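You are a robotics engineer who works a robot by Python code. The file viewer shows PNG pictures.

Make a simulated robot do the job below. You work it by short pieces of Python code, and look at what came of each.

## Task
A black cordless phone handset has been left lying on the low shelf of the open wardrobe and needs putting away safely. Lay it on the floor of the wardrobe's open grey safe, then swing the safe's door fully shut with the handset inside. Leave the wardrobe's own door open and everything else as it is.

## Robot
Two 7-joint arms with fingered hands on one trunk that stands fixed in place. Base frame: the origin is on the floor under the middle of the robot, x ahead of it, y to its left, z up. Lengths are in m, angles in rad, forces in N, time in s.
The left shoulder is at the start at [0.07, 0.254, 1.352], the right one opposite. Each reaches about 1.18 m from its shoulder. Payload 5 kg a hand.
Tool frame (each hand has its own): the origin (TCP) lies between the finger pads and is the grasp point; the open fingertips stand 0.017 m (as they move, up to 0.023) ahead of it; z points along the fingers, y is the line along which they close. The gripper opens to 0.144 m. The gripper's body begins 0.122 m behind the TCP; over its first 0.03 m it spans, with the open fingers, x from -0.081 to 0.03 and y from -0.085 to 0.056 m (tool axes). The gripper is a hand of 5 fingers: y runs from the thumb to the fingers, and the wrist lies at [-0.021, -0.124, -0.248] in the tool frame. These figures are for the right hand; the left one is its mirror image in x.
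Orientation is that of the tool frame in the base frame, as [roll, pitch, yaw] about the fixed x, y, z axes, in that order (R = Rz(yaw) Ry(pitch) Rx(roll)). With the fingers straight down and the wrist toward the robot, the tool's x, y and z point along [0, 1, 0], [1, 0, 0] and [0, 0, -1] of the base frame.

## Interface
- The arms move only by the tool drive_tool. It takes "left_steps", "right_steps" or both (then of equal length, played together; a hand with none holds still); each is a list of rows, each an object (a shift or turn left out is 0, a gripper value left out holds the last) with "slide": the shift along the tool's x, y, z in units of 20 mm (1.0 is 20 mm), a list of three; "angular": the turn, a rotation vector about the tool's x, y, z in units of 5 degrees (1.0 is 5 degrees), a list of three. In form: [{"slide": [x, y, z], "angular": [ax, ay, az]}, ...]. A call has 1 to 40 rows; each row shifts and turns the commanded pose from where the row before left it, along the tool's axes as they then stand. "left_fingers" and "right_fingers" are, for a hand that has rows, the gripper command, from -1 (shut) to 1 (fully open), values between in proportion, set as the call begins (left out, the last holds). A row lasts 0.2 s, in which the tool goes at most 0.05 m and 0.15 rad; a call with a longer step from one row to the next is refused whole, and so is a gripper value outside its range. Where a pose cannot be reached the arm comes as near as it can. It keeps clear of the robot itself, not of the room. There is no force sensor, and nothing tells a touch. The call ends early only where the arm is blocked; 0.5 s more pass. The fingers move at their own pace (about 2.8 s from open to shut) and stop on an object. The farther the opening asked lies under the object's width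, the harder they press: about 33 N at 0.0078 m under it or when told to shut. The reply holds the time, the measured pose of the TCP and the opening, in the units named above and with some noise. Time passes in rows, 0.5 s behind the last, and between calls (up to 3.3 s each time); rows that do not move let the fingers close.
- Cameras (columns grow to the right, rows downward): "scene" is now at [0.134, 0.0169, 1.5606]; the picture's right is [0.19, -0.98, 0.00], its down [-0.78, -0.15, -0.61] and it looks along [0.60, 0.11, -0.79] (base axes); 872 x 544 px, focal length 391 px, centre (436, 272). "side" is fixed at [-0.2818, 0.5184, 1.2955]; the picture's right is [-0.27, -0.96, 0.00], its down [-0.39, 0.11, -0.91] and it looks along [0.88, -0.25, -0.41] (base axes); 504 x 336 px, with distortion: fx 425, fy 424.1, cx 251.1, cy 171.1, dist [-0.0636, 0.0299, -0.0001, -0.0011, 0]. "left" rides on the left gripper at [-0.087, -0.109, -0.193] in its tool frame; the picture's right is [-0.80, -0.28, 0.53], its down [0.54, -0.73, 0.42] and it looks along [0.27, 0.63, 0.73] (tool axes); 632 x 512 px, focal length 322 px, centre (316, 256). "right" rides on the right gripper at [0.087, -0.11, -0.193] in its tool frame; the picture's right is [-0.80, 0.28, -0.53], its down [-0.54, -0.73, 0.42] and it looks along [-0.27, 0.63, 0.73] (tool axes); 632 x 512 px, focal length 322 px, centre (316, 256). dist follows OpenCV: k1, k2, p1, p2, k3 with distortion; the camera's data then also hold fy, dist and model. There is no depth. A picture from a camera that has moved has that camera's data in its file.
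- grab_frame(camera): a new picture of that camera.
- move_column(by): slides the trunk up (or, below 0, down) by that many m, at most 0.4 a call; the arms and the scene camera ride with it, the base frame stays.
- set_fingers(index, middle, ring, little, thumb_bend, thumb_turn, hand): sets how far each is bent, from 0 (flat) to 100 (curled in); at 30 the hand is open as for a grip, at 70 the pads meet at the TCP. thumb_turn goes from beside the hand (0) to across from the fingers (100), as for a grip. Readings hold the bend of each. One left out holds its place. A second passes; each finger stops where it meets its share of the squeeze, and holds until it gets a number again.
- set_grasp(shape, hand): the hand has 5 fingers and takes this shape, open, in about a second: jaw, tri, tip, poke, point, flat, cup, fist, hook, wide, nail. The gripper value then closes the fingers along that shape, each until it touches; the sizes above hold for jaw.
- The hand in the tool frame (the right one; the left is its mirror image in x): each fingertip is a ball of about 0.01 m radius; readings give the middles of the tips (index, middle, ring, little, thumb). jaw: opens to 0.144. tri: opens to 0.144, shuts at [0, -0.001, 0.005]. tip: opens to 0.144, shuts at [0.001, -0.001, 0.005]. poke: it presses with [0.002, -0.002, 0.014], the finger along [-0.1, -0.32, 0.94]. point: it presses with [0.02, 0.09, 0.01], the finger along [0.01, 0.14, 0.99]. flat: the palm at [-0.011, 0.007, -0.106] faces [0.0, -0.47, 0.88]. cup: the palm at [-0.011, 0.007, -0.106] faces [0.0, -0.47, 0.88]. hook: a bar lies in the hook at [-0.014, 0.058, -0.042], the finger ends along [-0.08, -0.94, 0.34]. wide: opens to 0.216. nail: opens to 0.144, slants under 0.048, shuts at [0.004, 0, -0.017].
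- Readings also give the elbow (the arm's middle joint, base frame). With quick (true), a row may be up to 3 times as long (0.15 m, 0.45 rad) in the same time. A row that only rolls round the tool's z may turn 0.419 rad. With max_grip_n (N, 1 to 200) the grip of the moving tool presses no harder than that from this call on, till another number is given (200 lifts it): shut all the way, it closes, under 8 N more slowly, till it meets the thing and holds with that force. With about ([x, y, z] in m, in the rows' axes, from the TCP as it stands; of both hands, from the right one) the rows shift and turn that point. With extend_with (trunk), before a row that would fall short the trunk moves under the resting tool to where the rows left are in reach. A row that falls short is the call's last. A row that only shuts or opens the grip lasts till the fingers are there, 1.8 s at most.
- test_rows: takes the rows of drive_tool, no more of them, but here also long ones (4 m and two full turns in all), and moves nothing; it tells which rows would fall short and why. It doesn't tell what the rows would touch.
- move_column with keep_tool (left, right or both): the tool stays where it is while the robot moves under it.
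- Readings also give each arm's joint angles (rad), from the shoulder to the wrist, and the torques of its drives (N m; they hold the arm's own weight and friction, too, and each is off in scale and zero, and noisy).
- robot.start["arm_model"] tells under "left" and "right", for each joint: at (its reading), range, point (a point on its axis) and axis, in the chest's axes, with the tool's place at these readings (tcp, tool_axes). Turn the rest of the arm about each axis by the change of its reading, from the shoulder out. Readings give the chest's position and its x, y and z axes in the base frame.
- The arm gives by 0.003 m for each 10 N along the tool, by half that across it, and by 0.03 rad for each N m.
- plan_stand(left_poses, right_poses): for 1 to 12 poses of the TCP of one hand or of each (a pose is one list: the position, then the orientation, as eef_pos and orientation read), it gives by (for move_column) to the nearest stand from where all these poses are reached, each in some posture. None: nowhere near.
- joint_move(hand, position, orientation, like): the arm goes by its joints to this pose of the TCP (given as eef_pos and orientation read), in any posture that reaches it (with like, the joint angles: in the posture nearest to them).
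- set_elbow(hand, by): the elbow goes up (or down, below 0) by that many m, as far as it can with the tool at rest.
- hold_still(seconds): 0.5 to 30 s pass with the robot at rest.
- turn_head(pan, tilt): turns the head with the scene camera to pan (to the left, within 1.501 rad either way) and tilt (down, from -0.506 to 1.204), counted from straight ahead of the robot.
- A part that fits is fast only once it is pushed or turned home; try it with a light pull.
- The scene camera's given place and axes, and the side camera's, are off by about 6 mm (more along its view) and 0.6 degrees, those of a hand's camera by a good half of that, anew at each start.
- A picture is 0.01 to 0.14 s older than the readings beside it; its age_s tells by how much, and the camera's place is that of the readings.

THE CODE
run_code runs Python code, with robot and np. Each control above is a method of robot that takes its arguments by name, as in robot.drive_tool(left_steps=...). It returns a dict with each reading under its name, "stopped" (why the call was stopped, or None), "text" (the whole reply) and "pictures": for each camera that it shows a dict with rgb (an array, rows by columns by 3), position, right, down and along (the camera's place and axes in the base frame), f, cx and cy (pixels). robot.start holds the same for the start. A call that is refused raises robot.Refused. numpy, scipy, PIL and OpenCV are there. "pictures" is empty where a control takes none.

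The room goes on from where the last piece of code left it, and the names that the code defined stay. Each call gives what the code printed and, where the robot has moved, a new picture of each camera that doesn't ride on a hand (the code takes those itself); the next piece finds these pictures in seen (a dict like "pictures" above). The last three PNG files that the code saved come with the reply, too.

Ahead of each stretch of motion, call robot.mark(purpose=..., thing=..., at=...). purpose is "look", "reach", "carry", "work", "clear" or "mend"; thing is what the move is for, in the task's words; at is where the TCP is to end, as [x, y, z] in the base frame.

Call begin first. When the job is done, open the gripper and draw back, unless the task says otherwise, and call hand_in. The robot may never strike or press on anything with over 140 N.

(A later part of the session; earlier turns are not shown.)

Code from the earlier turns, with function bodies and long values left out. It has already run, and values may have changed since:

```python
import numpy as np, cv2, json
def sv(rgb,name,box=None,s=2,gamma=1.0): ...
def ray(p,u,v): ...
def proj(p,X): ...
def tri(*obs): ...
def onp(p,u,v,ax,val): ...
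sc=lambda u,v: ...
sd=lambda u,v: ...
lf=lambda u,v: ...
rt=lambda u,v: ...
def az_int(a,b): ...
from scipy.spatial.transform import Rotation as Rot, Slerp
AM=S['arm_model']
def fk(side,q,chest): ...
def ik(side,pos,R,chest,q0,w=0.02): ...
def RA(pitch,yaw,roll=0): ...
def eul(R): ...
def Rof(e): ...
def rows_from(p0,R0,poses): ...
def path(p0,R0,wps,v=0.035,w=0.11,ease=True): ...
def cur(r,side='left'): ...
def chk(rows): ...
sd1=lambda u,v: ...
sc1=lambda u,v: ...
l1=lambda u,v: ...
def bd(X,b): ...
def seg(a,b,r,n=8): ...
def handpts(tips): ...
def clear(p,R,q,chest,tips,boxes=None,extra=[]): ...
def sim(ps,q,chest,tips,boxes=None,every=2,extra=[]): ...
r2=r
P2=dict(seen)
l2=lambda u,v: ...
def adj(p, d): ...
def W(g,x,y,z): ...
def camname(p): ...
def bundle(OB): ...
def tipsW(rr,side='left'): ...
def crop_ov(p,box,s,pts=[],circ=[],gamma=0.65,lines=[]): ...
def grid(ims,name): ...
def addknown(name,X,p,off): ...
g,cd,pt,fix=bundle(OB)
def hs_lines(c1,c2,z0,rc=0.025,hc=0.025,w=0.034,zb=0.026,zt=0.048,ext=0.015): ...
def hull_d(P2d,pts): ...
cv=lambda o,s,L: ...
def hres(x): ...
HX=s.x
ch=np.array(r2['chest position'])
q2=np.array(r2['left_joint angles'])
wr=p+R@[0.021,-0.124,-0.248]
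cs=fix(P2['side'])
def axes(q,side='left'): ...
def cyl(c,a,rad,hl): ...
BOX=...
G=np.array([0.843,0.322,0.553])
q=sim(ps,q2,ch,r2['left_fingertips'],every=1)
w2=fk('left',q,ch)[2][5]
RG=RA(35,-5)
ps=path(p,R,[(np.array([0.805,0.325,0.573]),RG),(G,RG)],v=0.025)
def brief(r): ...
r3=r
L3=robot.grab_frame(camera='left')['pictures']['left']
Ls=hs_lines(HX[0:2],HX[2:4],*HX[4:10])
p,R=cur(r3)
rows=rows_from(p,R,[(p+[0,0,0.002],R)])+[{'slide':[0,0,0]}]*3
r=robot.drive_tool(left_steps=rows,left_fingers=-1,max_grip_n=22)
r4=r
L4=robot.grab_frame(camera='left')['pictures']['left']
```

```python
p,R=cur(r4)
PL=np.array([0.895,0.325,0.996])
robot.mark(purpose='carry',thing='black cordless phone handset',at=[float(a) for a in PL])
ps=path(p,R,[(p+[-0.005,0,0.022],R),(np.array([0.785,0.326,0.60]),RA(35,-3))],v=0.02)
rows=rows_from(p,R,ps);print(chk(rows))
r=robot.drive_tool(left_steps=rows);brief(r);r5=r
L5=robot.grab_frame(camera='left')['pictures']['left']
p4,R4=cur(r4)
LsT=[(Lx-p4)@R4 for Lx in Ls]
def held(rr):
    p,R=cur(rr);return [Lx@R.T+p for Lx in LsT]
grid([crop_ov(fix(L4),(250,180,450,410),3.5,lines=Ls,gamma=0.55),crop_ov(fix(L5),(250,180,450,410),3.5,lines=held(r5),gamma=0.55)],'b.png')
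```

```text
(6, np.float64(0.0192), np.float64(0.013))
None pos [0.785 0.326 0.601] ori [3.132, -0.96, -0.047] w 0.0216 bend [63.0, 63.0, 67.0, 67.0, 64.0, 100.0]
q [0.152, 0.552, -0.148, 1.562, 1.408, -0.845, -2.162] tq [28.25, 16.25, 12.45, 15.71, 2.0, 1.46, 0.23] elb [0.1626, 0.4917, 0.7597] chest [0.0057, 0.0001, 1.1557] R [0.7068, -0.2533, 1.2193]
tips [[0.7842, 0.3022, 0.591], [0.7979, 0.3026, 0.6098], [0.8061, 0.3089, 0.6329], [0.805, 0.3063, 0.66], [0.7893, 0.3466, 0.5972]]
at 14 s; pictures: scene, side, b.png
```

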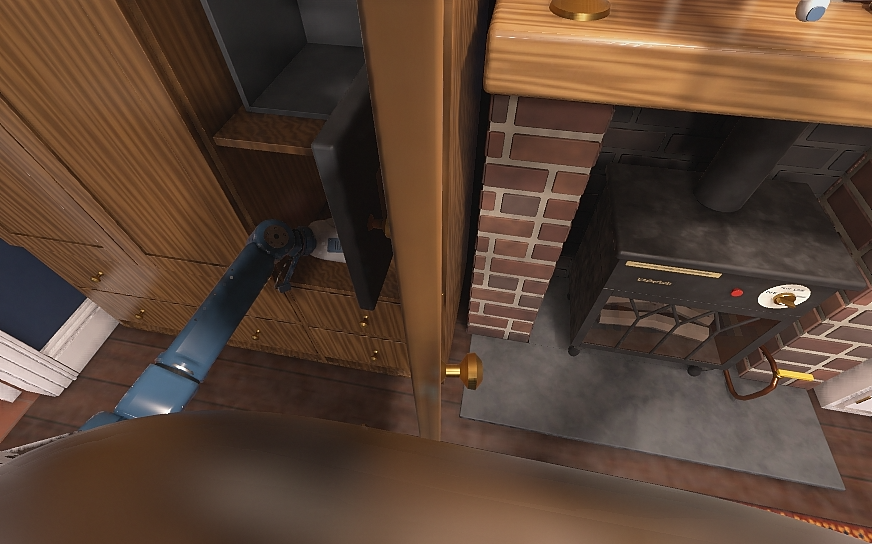

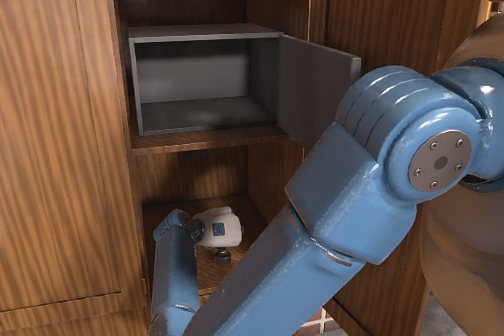

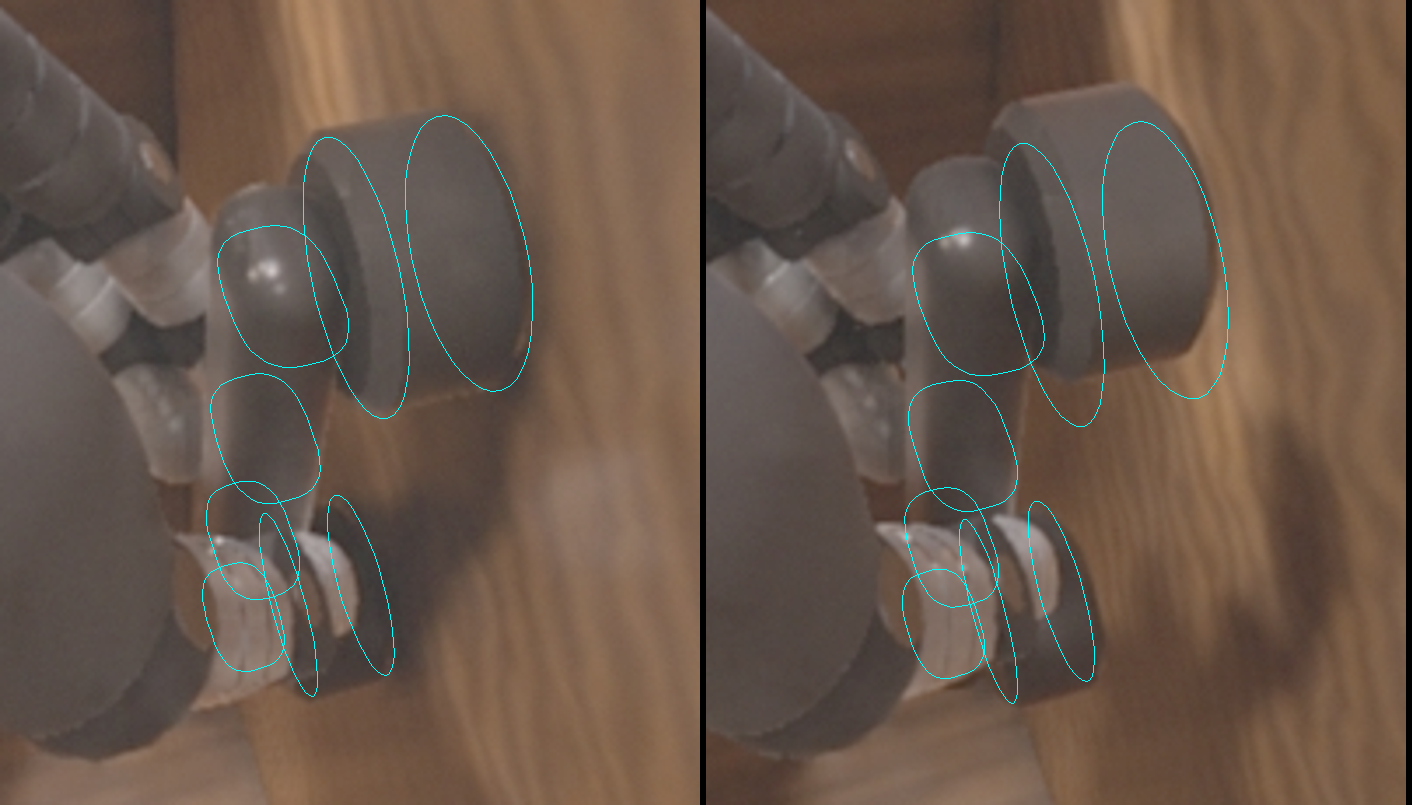

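```python
gg=robot.grab_frame(camera='left');L5b=gg['pictures']['left'];print(gg.get('left_width'),gg.get('clock'))
grid([crop_ov(fix(L5),(250,180,450,410),3.5,gamma=0.55),crop_ov(fix(L5b),(250,180,450,410),3.5,gamma=0.55)],'b.png')
p,R=cur(r5);ch=np.array(r5['chest position']);q5=np.array(r5['left_joint angles'])
ex=[((np.array([*c,0.533])-p4)@R4,0.028,'handset') for c in (HX[0:2],HX[2:4])]
wps=[(np.array([0.62,0.345,0.70]),RA(35,0)),(np.array([0.535,0.37,0.85]),RA(35,3)),(np.array([0.55,0.365,1.0]),RA(35,6)),(np.array([0.68,0.335,1.035]),RA(35,8))]
ps=path(p,R,wps,v=0.035)
sim(ps,q5,ch,r5['left_fingertips'],extra=ex,every=1)
rows=rows_from(p,R,ps);print(chk(rows));print(robot.test_rows(left_steps=rows)['text'])
```

```text
None None
0 [0.773 0.327 0.605] [ 0.13  0.56 -0.14  1.59  1.41 -0.85 -2.14] 0.0 elb [0.16 0.5  0.76] [(0.039, 'lowshelf', 'handset'), (0.046, 'leftwall', 'fore'), (0.089, 'card', 'handset')]
1 [0.747 0.329 0.615] [ 0.07  0.59 -0.11  1.68  1.39 -0.84 -2.1 ] 0.0 elb [0.13 0.51 0.76] [(0.048, 'lowshelf', 'handset'), (0.064, 'leftwall', 'fore'), (0.105, 'card', 'handset')]
2 [0.714 0.332 0.63 ] [-0.02  0.62 -0.07  1.78  1.37 -0.83 -2.04] 0.0 elb [0.1  0.52 0.77] [(0.064, 'lowshelf', 'handset'), (0.091, 'leftwall', 'fore'), (0.129, 'rightwall', 'palm')]
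3 [0.684 0.335 0.648] [-0.1   0.64 -0.02  1.88  1.35 -0.82 -1.98] 0.0 elb [0.07 0.53 0.78] [(0.081, 'lowshelf', 'handset'), (0.11, 'leftwall', 'thumb'), (0.138, 'rightwall', 'palm')]
4 [0.657 0.339 0.667] [-0.17  0.67  0.03  1.97  1.34 -0.82 -1.93] 0.0 elb [0.04 0.54 0.78] [(0.101, 'lowshelf', 'handset'), (0.115, 'leftwall', 'thumb'), (0.143, 'midshelf', 'palm')]
5 [0.632 0.343 0.688] [-0.24  0.69  0.08  2.05  1.33 -0.82 -1.88] 0.0 elb [0.02 0.55 0.79] [(0.122, 'lowshelf', 'handset'), (0.123, 'leftwall', 'thumb'), (0.135, 'midshelf', 'palm')]
6 [0.61  0.347 0.71 ] [-0.3   0.7   0.14  2.13  1.32 -0.83 -1.83] 0.0 elb [-0.    0.56  0.8 ] [(0.132, 'midshelf', 'palm'), (0.133, 'leftwall', 'thumb'), (0.144, 'lowshelf', 'handset')]
7 [0.588 0.353 0.736] [-0.36  0.71  0.22  2.21  1.32 -0.85 -1.78] 0.0 elb [-0.02  0.56  0.81] [(0.132, 'midshelf', 'palm'), (0.145, 'leftwall', 'thumb'), (0.148, 'safedoor', 'palm')]
8 [0.566 0.359 0.766] [-0.42  0.72  0.3   2.28  1.33 -0.88 -1.73] 0.0 elb [-0.04  0.57  0.82] [(0.124, 'midshelf', 'finger'), (0.137, 'safedoor', 'palm'), (0.151, 'leftwall', 'handset')]
9 [0.548 0.365 0.797] [-0.46  0.73  0.39  2.35  1.35 -0.91 -1.68] 0.0 elb [-0.05  0.58  0.83] [(0.116, 'midshelf', 'finger'), (0.13, 'safedoor', 'palm'), (0.147, 'leftwall', 'handset')]
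10 [0.537 0.369 0.829] [-0.48  0.75  0.46  2.4   1.37 -0.95 -1.62] 0.0 elb [-0.06  0.58  0.84] [(0.11, 'midshelf', 'finger'), (0.124, 'safedoor', 'palm'), (0.144, 'leftwall', 'handset')]
11 [0.535 0.37  0.862] [-0.46  0.78  0.51  2.44  1.38 -0.98 -1.54] 0.0 elb [-0.05  0.59  0.85] [(0.084, 'midshelf', 'handset'), (0.117, 'safedoor', 'palm'), (0.143, 'leftwall', 'handset')]
12 [0.537 0.369 0.9  ] [-0.42  0.83  0.55  2.47  1.39 -1.02 -1.44] 0.0 elb [-0.03  0.61  0.86] [(0.056, 'midshelf', 'handset'), (0.113, 'safedoor', 'palm'), (0.143, 'leftwall', 'handset')]
13 [0.54  0.368 0.94 ] [-0.36  0.89  0.59  2.49  1.41 -1.05 -1.33] 0.0 elb [-0.    0.63  0.88] [(0.036, 'midshelf', 'handset'), (0.111, 'safedoor', 'palm'), (0.13, 'safefloor', 'handset')]
14 [0.544 0.367 0.976] [-0.31  0.95  0.6   2.5   1.43 -1.07 -1.23] 0.0 elb [0.02 0.65 0.9 ] [(0.031, 'midshelf', 'handset'), (0.109, 'safedoor', 'palm'), (0.123, 'safefloor', 'handset')]
15 [0.55  0.365 0.999] [-0.26  1.01  0.6   2.5   1.43 -1.07 -1.16] 0.0 elb [0.04 0.66 0.92] [(0.033, 'midshelf', 'handset'), (0.107, 'safedoor', 'palm'), (0.118, 'safefloor', 'handset')]
16 [0.563 0.362 1.012] [-0.2   1.07  0.55  2.48  1.42 -1.05 -1.11] 0.0 elb [0.06 0.67 0.94] [(0.03, 'midshelf', 'handset'), (0.103, 'safedoor', 'palm'), (0.107, 'safefloor', 'handset')]
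17 [0.592 0.355 1.024] [-0.1   1.16  0.42  2.44  1.39 -0.99 -1.04] 0.0 elb [0.08 0.69 0.98] [(0.027, 'midshelf', 'handset'), (0.083, 'safefloor', 'handset'), (0.096, 'safedoor', 'palm')]
18 [0.631 0.346 1.032] [ 0.13  1.21  0.17  2.37  1.34 -0.95 -0.99] 0.0 elb [0.13 0.69 1.  ] [(0.034, 'midshelf', 'handset'), (0.053, 'safefloor', 'handset'), (0.086, 'safedoor', 'palm')]
19 [0.664 0.339 1.035] [ 0.34  1.15 -0.02  2.31  1.3  -1.   -0.98] 0.0 elb [0.17 0.68 0.98] [(0.034, 'safefloor', 'handset'), (0.037, 'midshelf', 'handset'), (0.078, 'safedoor', 'palm')]
20 [0.68  0.335 1.035] [ 0.42  1.12 -0.09  2.27  1.27 -1.03 -0.99] 0.0 elb [0.19 0.67 0.98] [(0.028, 'safefloor', 'handset'), (0.038, 'midshelf', 'handset'), (0.074, 'safedoor', 'palm')]
(21, np.float64(0.0406), np.float64(0.012))
every row is in reach
left fingertips at the last pose, as now bent (base frame): [[0.684, 0.31, 1.025], [0.697, 0.312, 1.043], [0.704, 0.32, 1.067], [0.703, 0.317, 1.093], [0.68, 0.354, 1.032]]
at 14 s; pictures: scene, side, b.png
```

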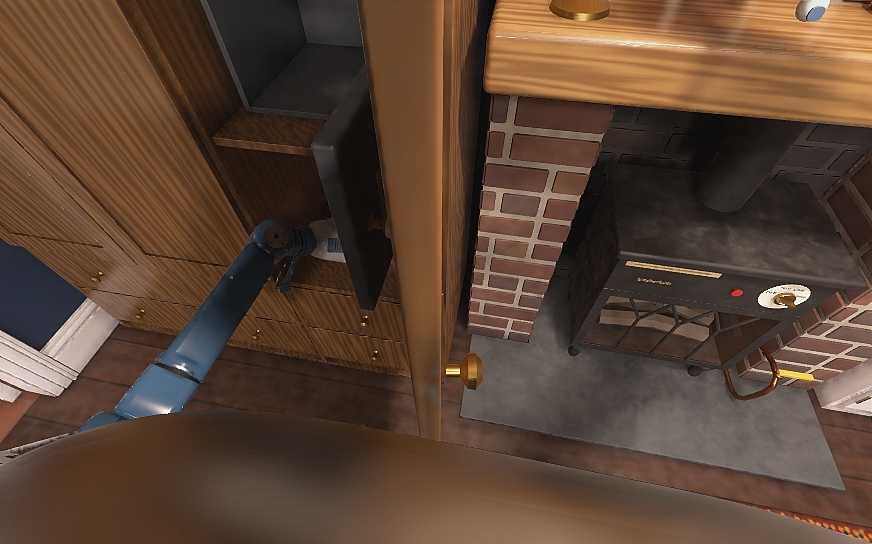

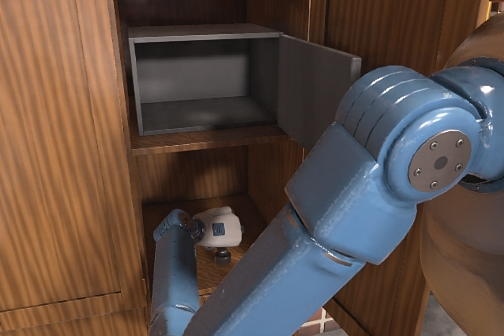

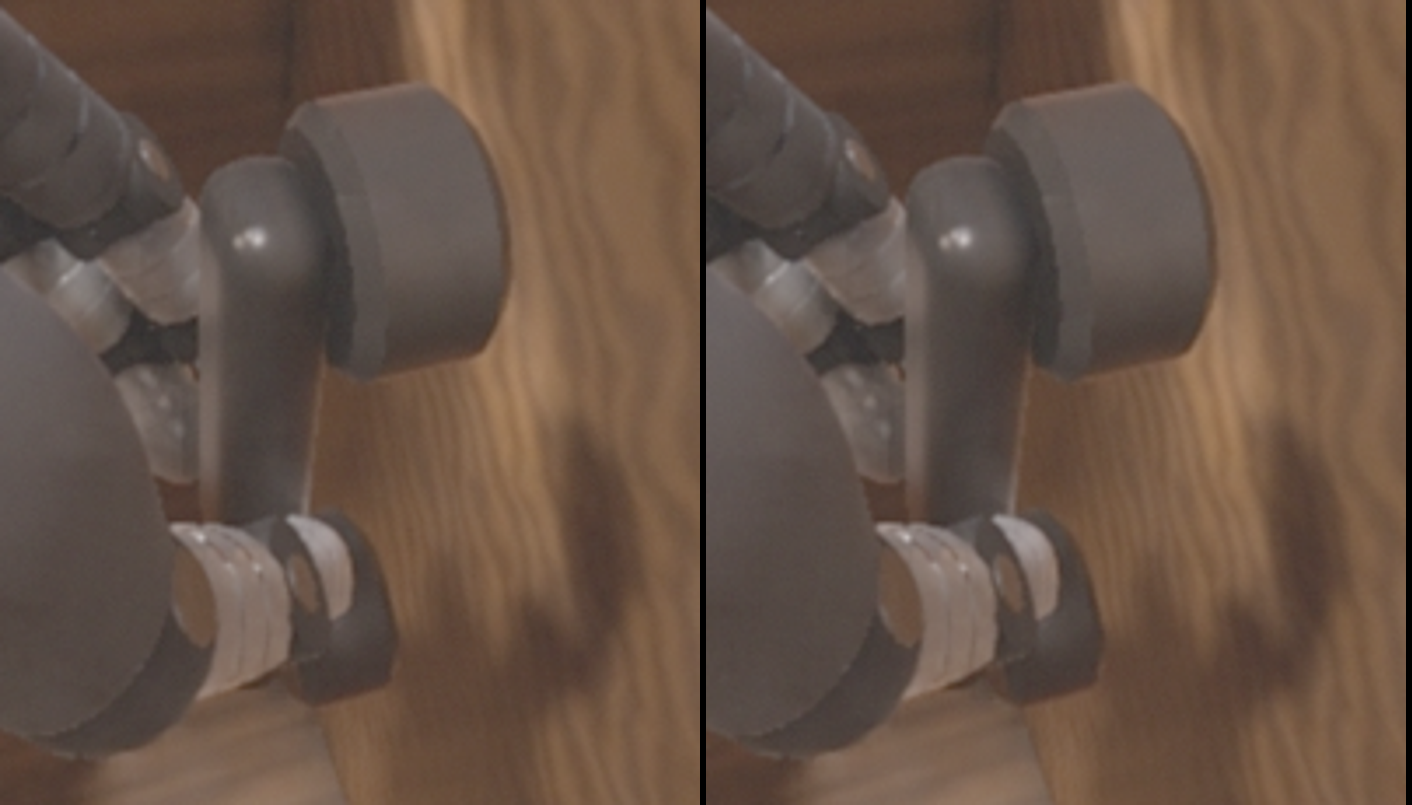

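```python
wps=[(np.array([0.62,0.36,0.70]),RA(35,-1)),(np.array([0.535,0.40,0.85]),RA(35,0)),(np.array([0.545,0.395,1.0]),RA(35,3)),(np.array([0.70,0.34,1.035]),RA(35,8))]
ps=path(p,R,wps,v=0.033)
sim(ps,q5,ch,r5['left_fingertips'],extra=ex,every=3)
rows=rows_from(p,R,ps);print(chk(rows));t=robot.test_rows(left_steps=rows)['text'];print(t)
if 'every row is in reach' in t:
    r=robot.drive_tool(left_steps=rows);brief(r);r6=r
    L6=robot.grab_frame(camera='left')['pictures']['left']
    sv(L6['rgb'],'a.png',None,2,0.6)
```

```text
0 [0.773 0.328 0.605] [ 0.13  0.56 -0.14  1.59  1.41 -0.85 -2.15] 0.0 elb [0.16 0.5  0.76] [(0.038, 'lowshelf', 'handset'), (0.045, 'leftwall', 'fore'), (0.088, 'card', 'handset')]
3 [0.689 0.342 0.645] [-0.08  0.65 -0.02  1.85  1.39 -0.83 -2.02] 0.0 elb [0.07 0.53 0.78] [(0.078, 'lowshelf', 'handset'), (0.102, 'leftwall', 'thumb'), (0.144, 'rightwall', 'palm')]
6 [0.618 0.361 0.702] [-0.28  0.72  0.14  2.08  1.39 -0.84 -1.9 ] 0.0 elb [0.01 0.56 0.81] [(0.116, 'leftwall', 'thumb'), (0.133, 'midshelf', 'palm'), (0.136, 'lowshelf', 'handset')]
9 [0.557 0.388 0.78 ] [-0.47  0.76  0.4   2.26  1.47 -0.91 -1.82] 0.0 elb [-0.05  0.58  0.84] [(0.12, 'midshelf', 'finger'), (0.126, 'leftwall', 'handset'), (0.159, 'safedoor', 'palm')]
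12 [0.535 0.4   0.872] [-0.49  0.82  0.6   2.38  1.54 -1.   -1.66] 0.0 elb [-0.05  0.61  0.87] [(0.076, 'midshelf', 'handset'), (0.118, 'leftwall', 'handset'), (0.148, 'safedoor', 'palm')]
15 [0.542 0.397 0.982] [-0.39  0.98  0.72  2.43  1.59 -1.06 -1.39] 0.0 elb [0.   0.65 0.92] [(0.034, 'midshelf', 'handset'), (0.117, 'leftwall', 'handset'), (0.125, 'safefloor', 'handset')]
18 [0.58  0.382 1.021] [-0.28  1.16  0.61  2.41  1.53 -0.96 -1.2 ] 0.0 elb [0.05 0.69 0.98] [(0.028, 'midshelf', 'handset'), (0.093, 'safefloor', 'handset'), (0.124, 'leftwall', 'handset')]
21 [0.684 0.345 1.035] [-0.41  1.75  0.43  2.25  1.4  -0.41 -0.83] 0.0 elb [0.14 0.71 1.23] [(0.026, 'safefloor', 'handset'), (0.037, 'midshelf', 'handset'), (0.085, 'safedoor', 'palm')]
22 [0.7   0.34  1.035] [-0.47  1.82  0.46  2.22  1.36 -0.36 -0.75] 0.0 elb [0.16 0.7  1.25] [(0.026, 'safefloor', 'handset'), (0.038, 'midshelf', 'handset'), (0.078, 'safetop', 'finger')]
(23, np.float64(0.0419), np.float64(0.017))
every row is in reach
left fingertips at the last pose, as now bent (base frame): [[0.704, 0.315, 1.025], [0.717, 0.317, 1.044], [0.724, 0.325, 1.067], [0.723, 0.322, 1.094], [0.7, 0.359, 1.032]]
None pos [0.7   0.339 1.034] ori [-3.133, -0.961, 0.134] w 0.0225 bend [64.0, 63.0, 67.0, 67.0, 64.0, 100.0]
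q [-0.403, 1.845, 0.375, 2.243, 1.278, -0.325, -0.661] tq [23.42, 23.67, 19.73, -3.82, -0.6, 2.81, 0.2] elb [0.1544, 0.7022, 1.2673] chest [0.0046, 0.0015, 1.157] R [0.7068, -0.2516, 1.2199]
tips [[0.7035, 0.3177, 1.0233], [0.7164, 0.3191, 1.0438], [0.7243, 0.3258, 1.0659], [0.7237, 0.3228, 1.0929], [0.701, 0.3604, 1.0318]]
at 20 s; pictures: scene, side, a.png
```

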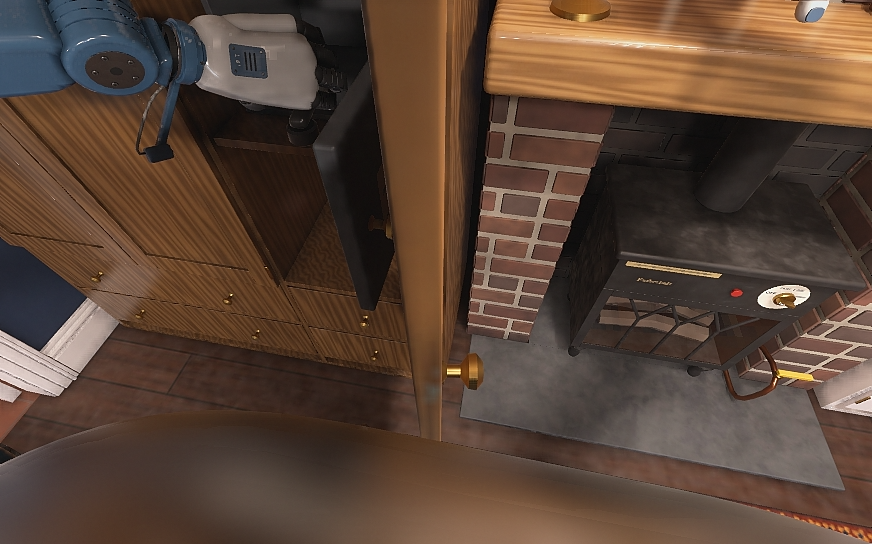

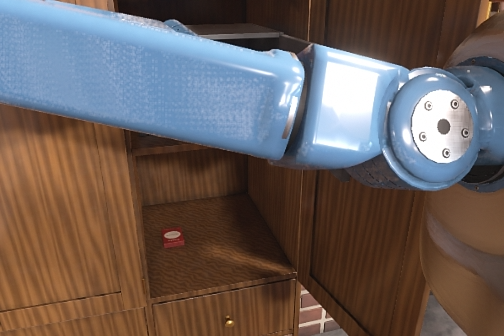

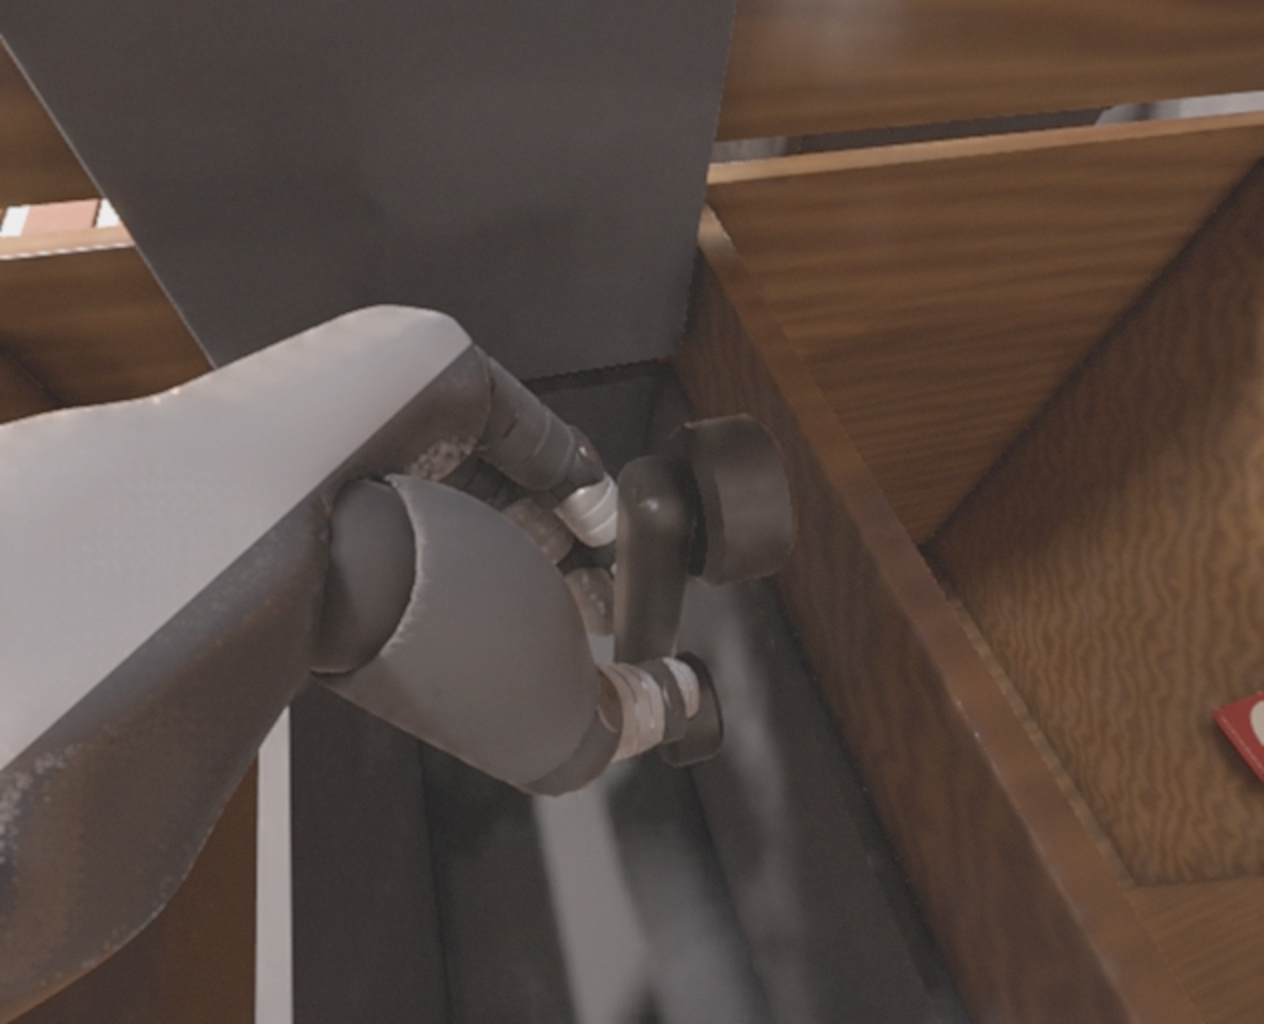

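```python
def Wl(a,b,n=30): return np.array([W(g,*(np.array(a)+(np.array(b)-np.array(a))*t)) for t in np.linspace(0,1,n)])
def safe_lines():
    x,yl,yr,zb,zt,th=g['xsf'],g['ysl'],g['ysr'],g['zmid'],g['zst'],g['th']
    o=[Wl((x,yl,z),(x,yr,z)) for z in (zb,zb+th,zt-th,zt)]+[Wl((x,y,zb),(x,y,zt)) for y in (yl,yl-th,yr,yr+th)]
    o+=[Wl((g['xs'],g['yl'],z),(g['xs'],g['yr'],z)) for z in (zb,zb-0.016)]
    o+=[Wl((x,yr+th,zb+th),(1.05,yr+th,zb+th)),Wl((1.05,yl,zb+th),(1.05,yr+th,zb+th)),Wl((1.05,yl,zt-th),(1.05,yr+th,zt-th))]
    return o
c6=fix(L6)
grid([crop_ov(c6,(0,0,632,512),2,lines=safe_lines(),gamma=0.5)],'a.png')
grid([crop_ov(c6,(300,150,560,512),3,gamma=0.4)],'b.png')
print('ceil',[onp(c6,u/2,v/2,0,g['xsf']) for u,v in [(291,750),(293,1000),(258,800),(255,1000)]])
print('shelf',[onp(c6,u/2,v/2,0,g['xs']) for u,v in [(700,240),(958,705),(1130,1000)]])
```

```text
ceil [array([0.766, 0.323, 1.176]), array([0.766, 0.409, 1.176]), array([0.766, 0.339, 1.188]), array([0.766, 0.405, 1.189])]
shelf [array([0.675, 0.151, 0.947]), array([0.675, 0.394, 0.949]), array([0.675, 0.471, 0.947])]
at 20 s; pictures: a.png, b.png
```

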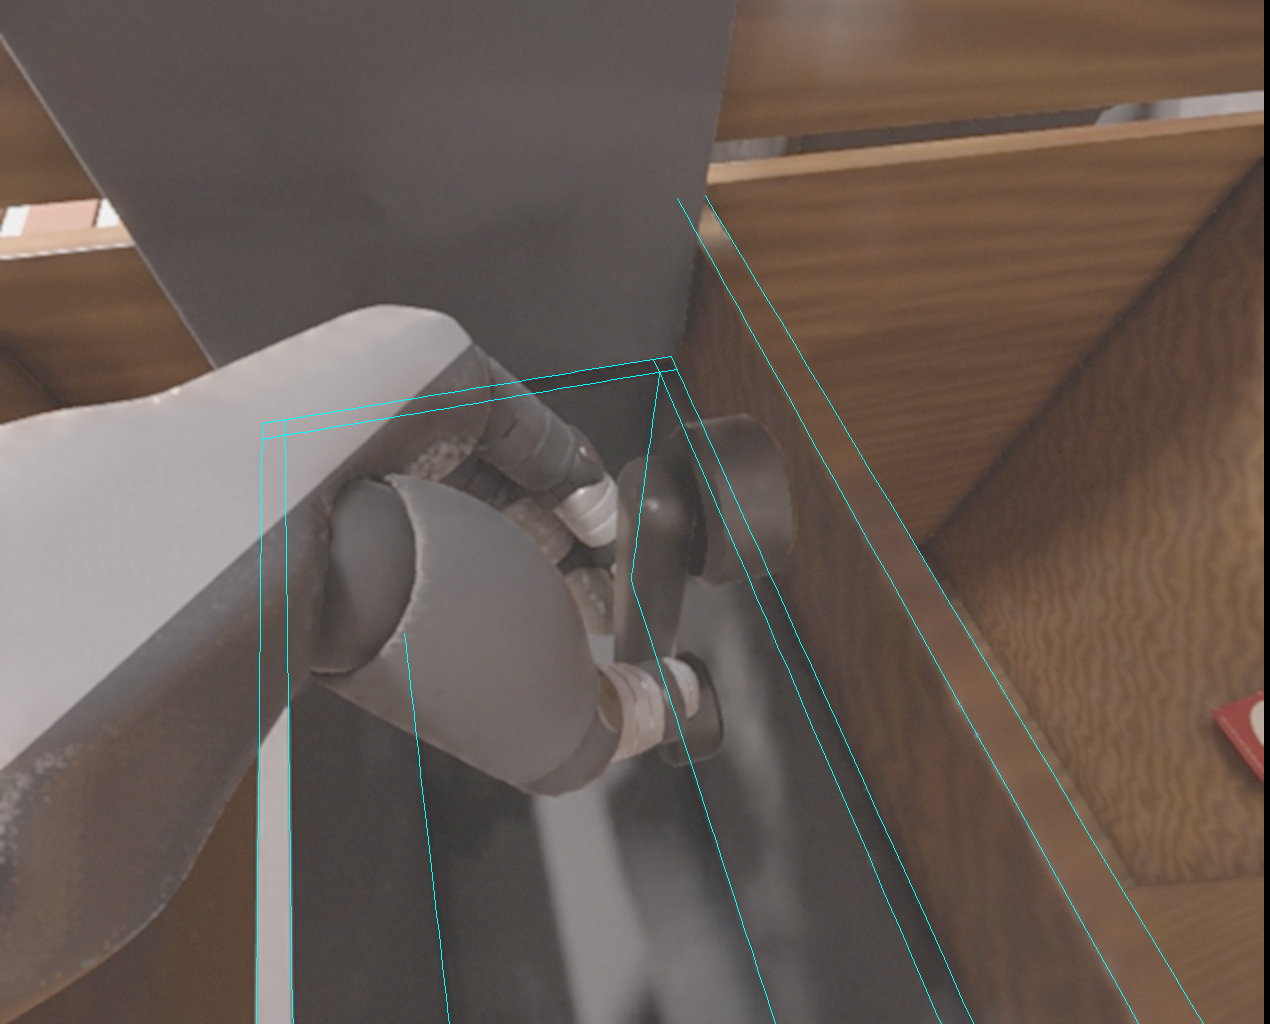

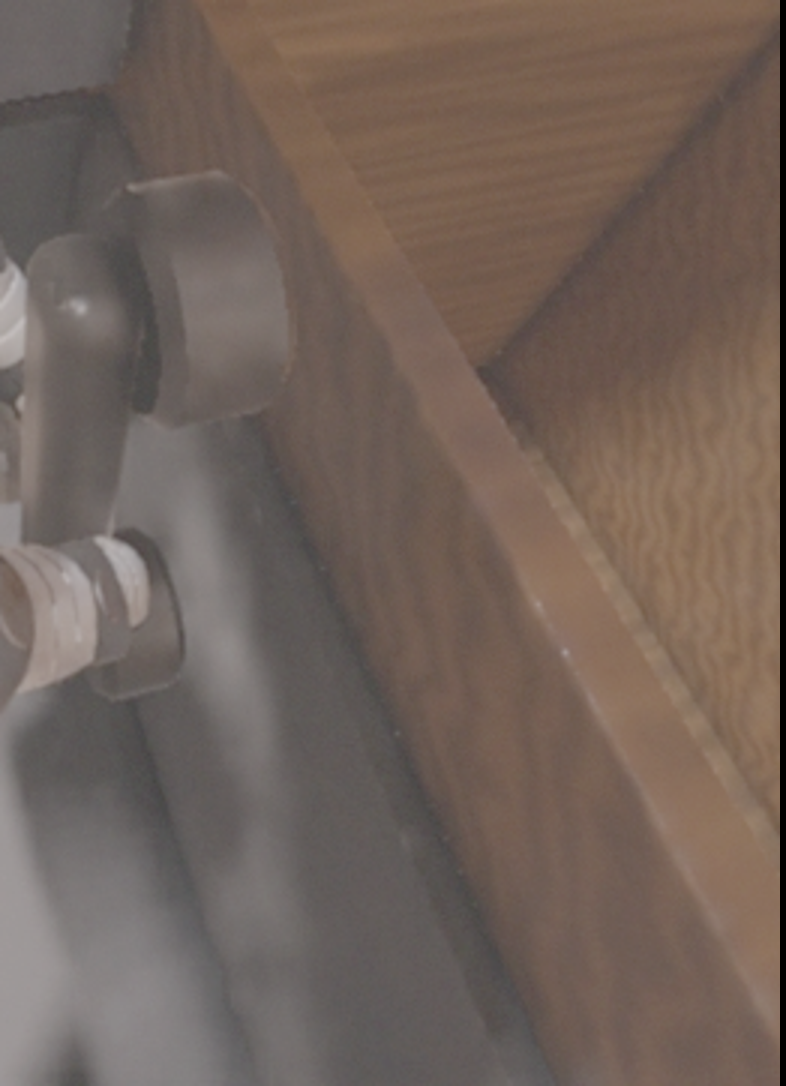

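```python
p,R=cur(r6);ch=np.array(r6['chest position']);q6=np.array(r6['left_joint angles'])
BOX['safeB']=([1.048,0.138,0.948],[1.1,0.517,1.189])
ex2=[(np.array([0.082,y,z]),0.0,'handtop') for y in (-0.04,0,0.04) for z in (-0.06,-0.1,-0.13,-0.152)]
PL=np.array([0.892,0.325,0.998]);RP=RA(35,10)
ps=path(p,R,[(np.array([0.81,0.33,1.012]),RP),(PL,RP)],v=0.025)
sim(ps,q6,ch,r6['left_fingertips'],extra=ex2,every=1)
rows=rows_from(p,R,ps);print(chk(rows));t=robot.test_rows(left_steps=rows)['text'];print(t)
```

```text
0 [0.708 0.338 1.032] [-0.45  1.89  0.39  2.21  1.29 -0.29 -0.65] 0.0 elb [0.17 0.69 1.28] [(0.062, 'midshelf', 'finger'), (0.069, 'safetop', 'handtop'), (0.07, 'safefloor', 'finger')]
1 [0.726 0.337 1.029] [-0.51  1.93  0.44  2.17  1.25 -0.26 -0.6 ] 0.0 elb [0.18 0.69 1.29] [(0.057, 'safefloor', 'finger'), (0.058, 'midshelf', 'finger'), (0.059, 'safetop', 'handtop')]
2 [0.749 0.335 1.024] [-0.6   1.97  0.49  2.12  1.21 -0.23 -0.55] 0.0 elb [0.21 0.68 1.3 ] [(0.043, 'safefloor', 'finger'), (0.045, 'safetop', 'palm'), (0.053, 'midshelf', 'finger')]
3 [0.772 0.333 1.019] [-0.67  2.01  0.54  2.06  1.19 -0.2  -0.51] 0.0 elb [0.23 0.67 1.3 ] [(0.032, 'safetop', 'palm'), (0.037, 'safefloor', 'finger'), (0.049, 'midshelf', 'finger')]
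4 [0.796 0.331 1.015] [-0.74  2.06  0.58  2.01  1.17 -0.18 -0.48] 0.0 elb [0.25 0.66 1.31] [(0.028, 'safetop', 'palm'), (0.032, 'safefloor', 'finger'), (0.044, 'midshelf', 'finger')]
5 [0.819 0.329 1.01 ] [-0.79  2.1   0.6   1.95  1.18 -0.15 -0.47] 0.0 elb [0.27 0.65 1.31] [(0.02, 'safetop', 'handtop'), (0.028, 'safefloor', 'finger'), (0.04, 'midshelf', 'finger')]
6 [0.843 0.328 1.006] [-0.81  2.16  0.59  1.88  1.21 -0.1  -0.47] 0.0 elb [0.29 0.63 1.32] [(0.015, 'safetop', 'handtop'), (0.024, 'safefloor', 'finger'), (0.036, 'midshelf', 'finger')]
7 [0.866 0.326 1.002] [-0.83  2.23  0.56  1.82  1.24 -0.04 -0.46] 0.0 elb [0.31 0.61 1.34] [(0.019, 'safetop', 'handtop'), (0.02, 'safefloor', 'finger'), (0.032, 'midshelf', 'finger')]
8 [0.884 0.325 0.999] [-0.83  2.29  0.52  1.77  1.25  0.01 -0.44] 0.0 elb [0.33 0.59 1.35] [(0.017, 'safefloor', 'finger'), (0.021, 'safetop', 'neck'), (0.029, 'midshelf', 'finger')]
9 [0.892 0.325 0.998] [-0.83  2.32  0.5   1.74  1.26  0.04 -0.42] 0.0 elb [0.33 0.58 1.35] [(0.015, 'safefloor', 'finger'), (0.017, 'safetop', 'neck'), (0.027, 'midshelf', 'finger')]
(10, np.float64(0.0239), np.float64(0.007))
every row is in reach
left fingertips at the last pose, as now bent (base frame): [[0.896, 0.303, 0.989], [0.909, 0.305, 1.009], [0.917, 0.312, 1.031], [0.915, 0.309, 1.058], [0.891, 0.345, 0.997]]
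at 20 s; pictures: scene, side
```

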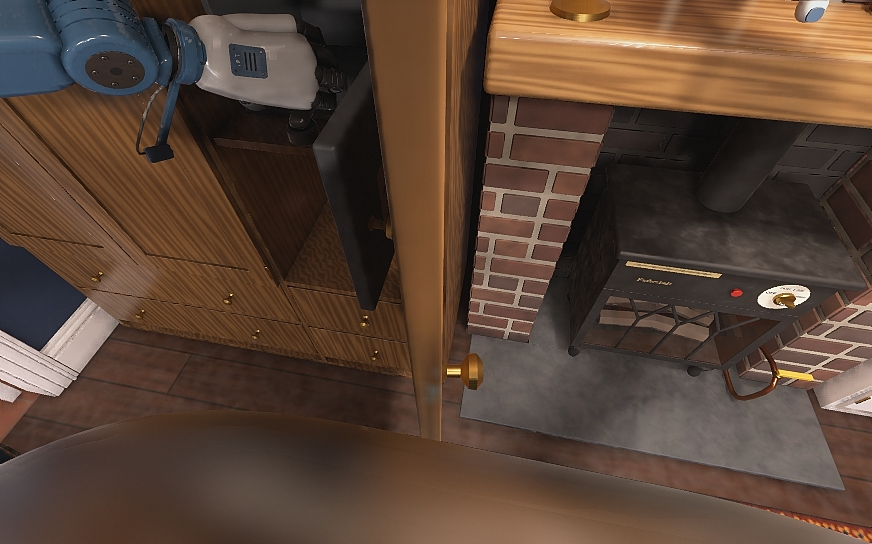

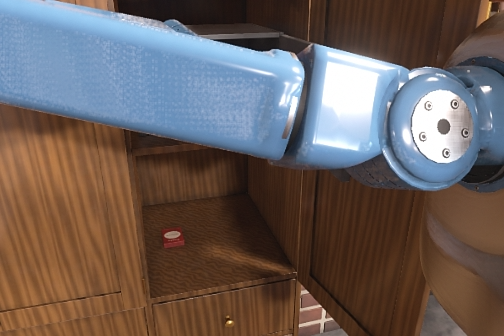

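```python
PL=np.array([0.89,0.325,1.0])
ps=path(p,R,[(np.array([0.81,0.33,1.011]),RP),(PL,RP)],v=0.025)
rows=rows_from(p,R,ps)
r=robot.drive_tool(left_steps=rows);brief(r);r7=r
L7=robot.grab_frame(camera='left')['pictures']['left'];c7=fix(L7)
grid([crop_ov(c7,(0,0,632,512),2,lines=safe_lines(),gamma=0.45)],'a.png')
grid([crop_ov(fix(L5),(280,180,450,410),4,gamma=0.55),crop_ov(c7,(280,180,450,410),4,gamma=0.45)],'b.png')
```

```text
None pos [0.89  0.324 1.001] ori [3.134, -0.961, 0.183] w 0.0222 bend [64.0, 64.0, 67.0, 67.0, 64.0, 100.0]
q [-0.841, 2.274, 0.552, 1.773, 1.171, -0.007, -0.37] tq [39.12, 14.22, 19.32, -6.68, -0.2, 2.08, 0.26] elb [0.326, 0.599, 1.3431] chest [0.0075, 0.0, 1.1568] R [0.7068, -0.2521, 1.2199]
tips [[0.8939, 0.3033, 0.9915], [0.9066, 0.3047, 1.0114], [0.9142, 0.3119, 1.0334], [0.9137, 0.309, 1.0605], [0.8883, 0.346, 0.9992]]
at 23 s; pictures: scene, side, a.png, b.png
```

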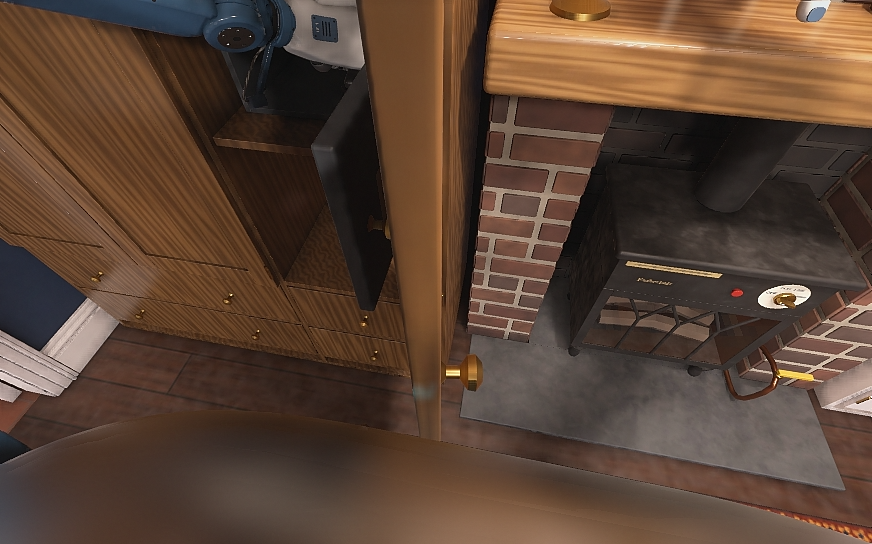

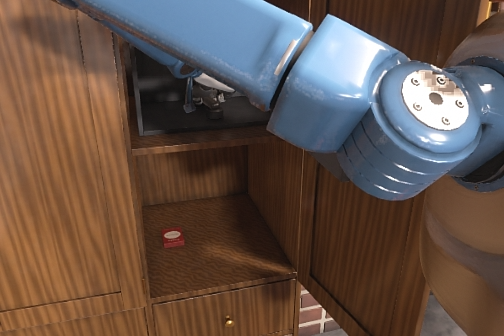

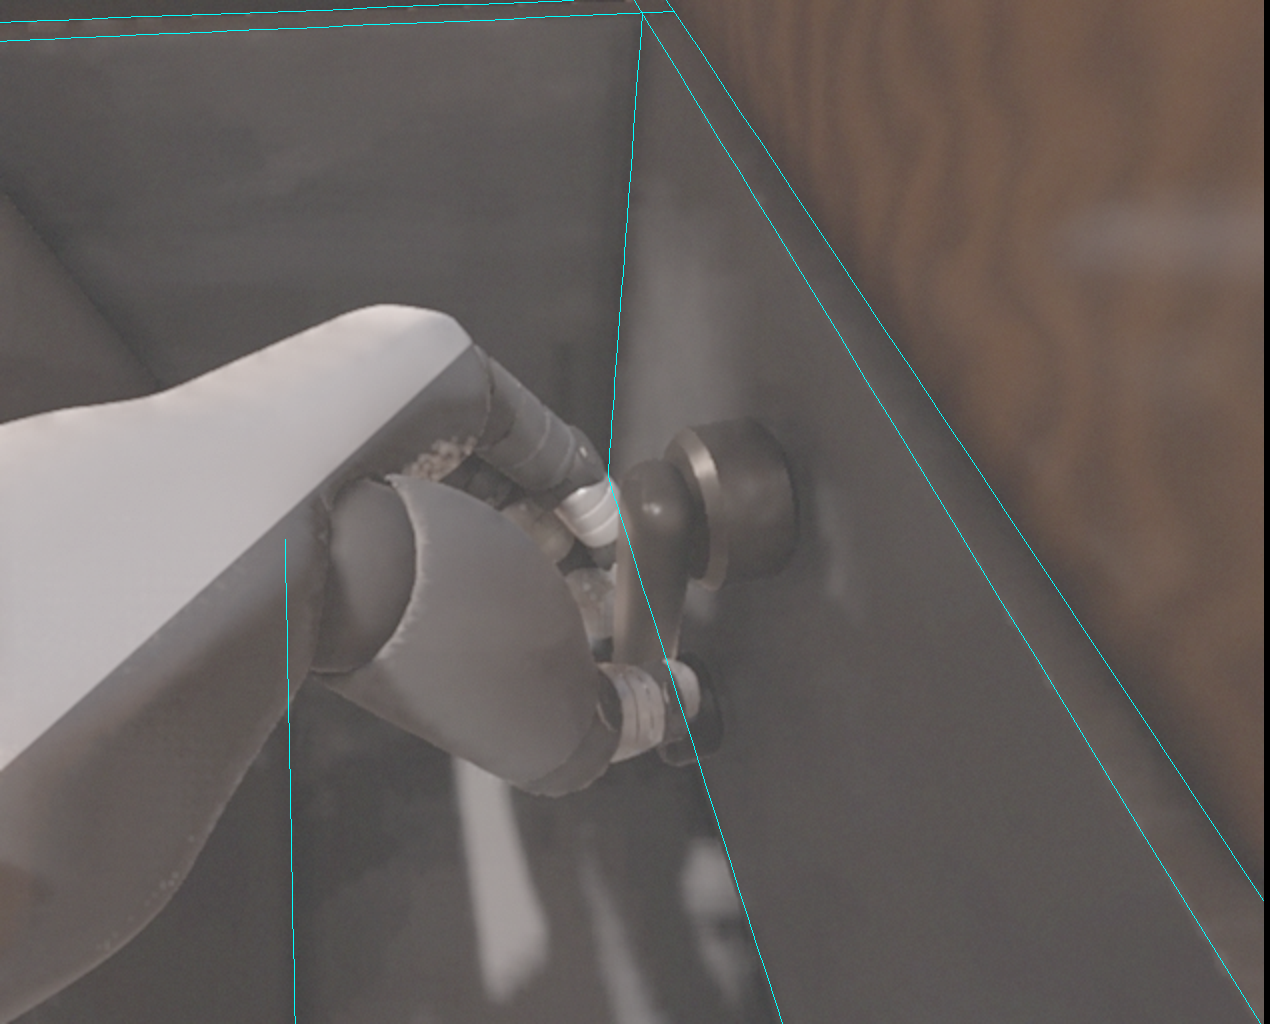

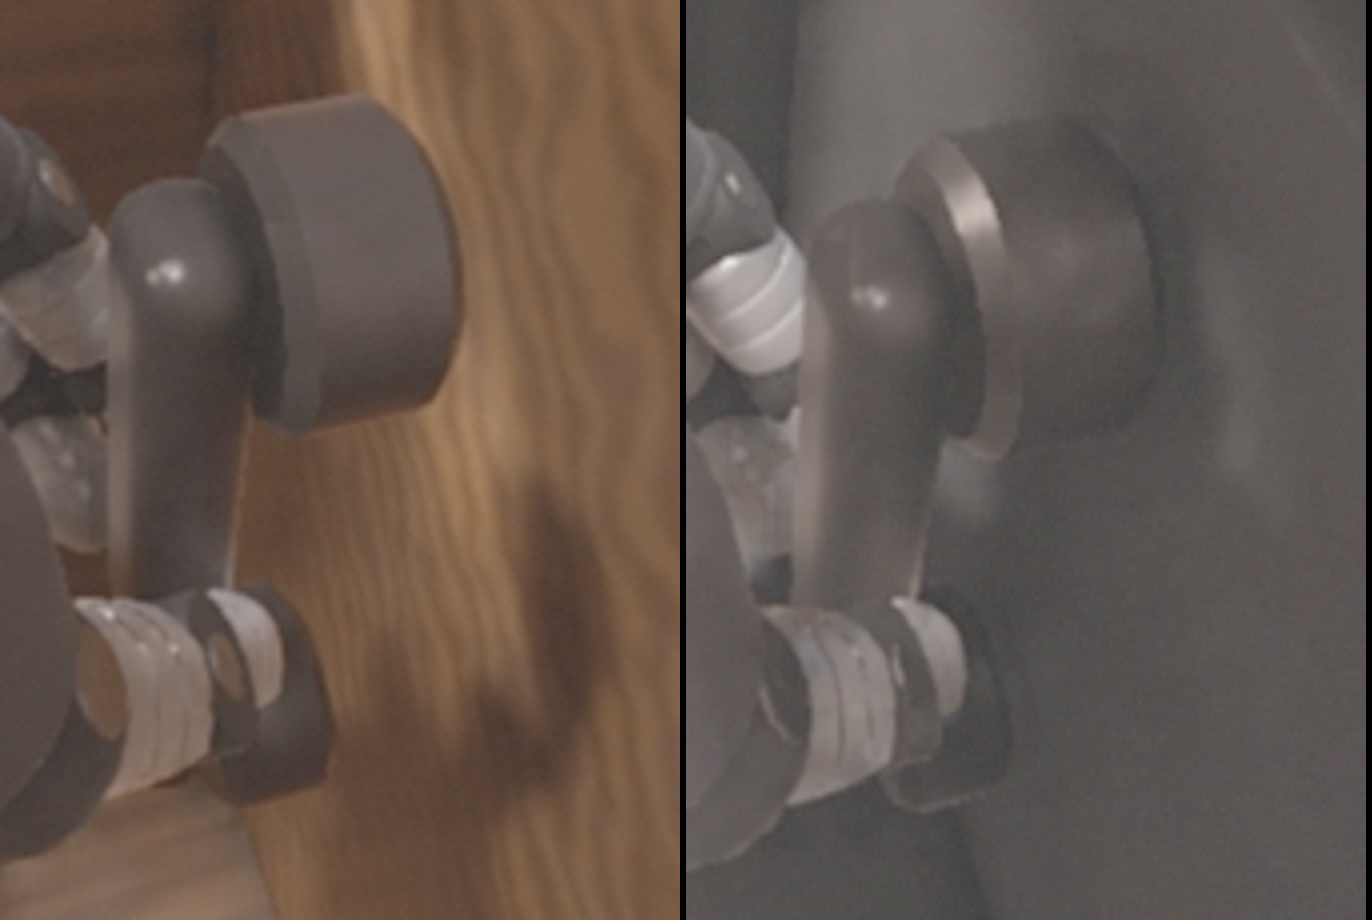

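```python
def enh(p,box,s):
    im=p['rgb'][box[1]:box[3],box[0]:box[2]].astype(np.float32).mean(2)
    im=cv2.GaussianBlur(im,(0,0),1.0);a,b=np.percentile(im,[1,93]);im=np.clip((im-a)/(b-a),0,1)*255
    return np.dstack([cv2.resize(im,None,fx=s,fy=s,interpolation=cv2.INTER_CUBIC).clip(0,255).astype(np.uint8)]*3)
grid([enh(L4,(260,0,460,260),3),enh(L7,(260,0,460,260),3)],'a.png')
grid([enh(L7,(300,180,632,512),3)],'b.png')
grid([crop_ov(fix(seen['side']),(130,50,280,160),7,gamma=0.5)],'c.png')
```

```text
at 23 s; pictures: a.png, b.png, c.png
```

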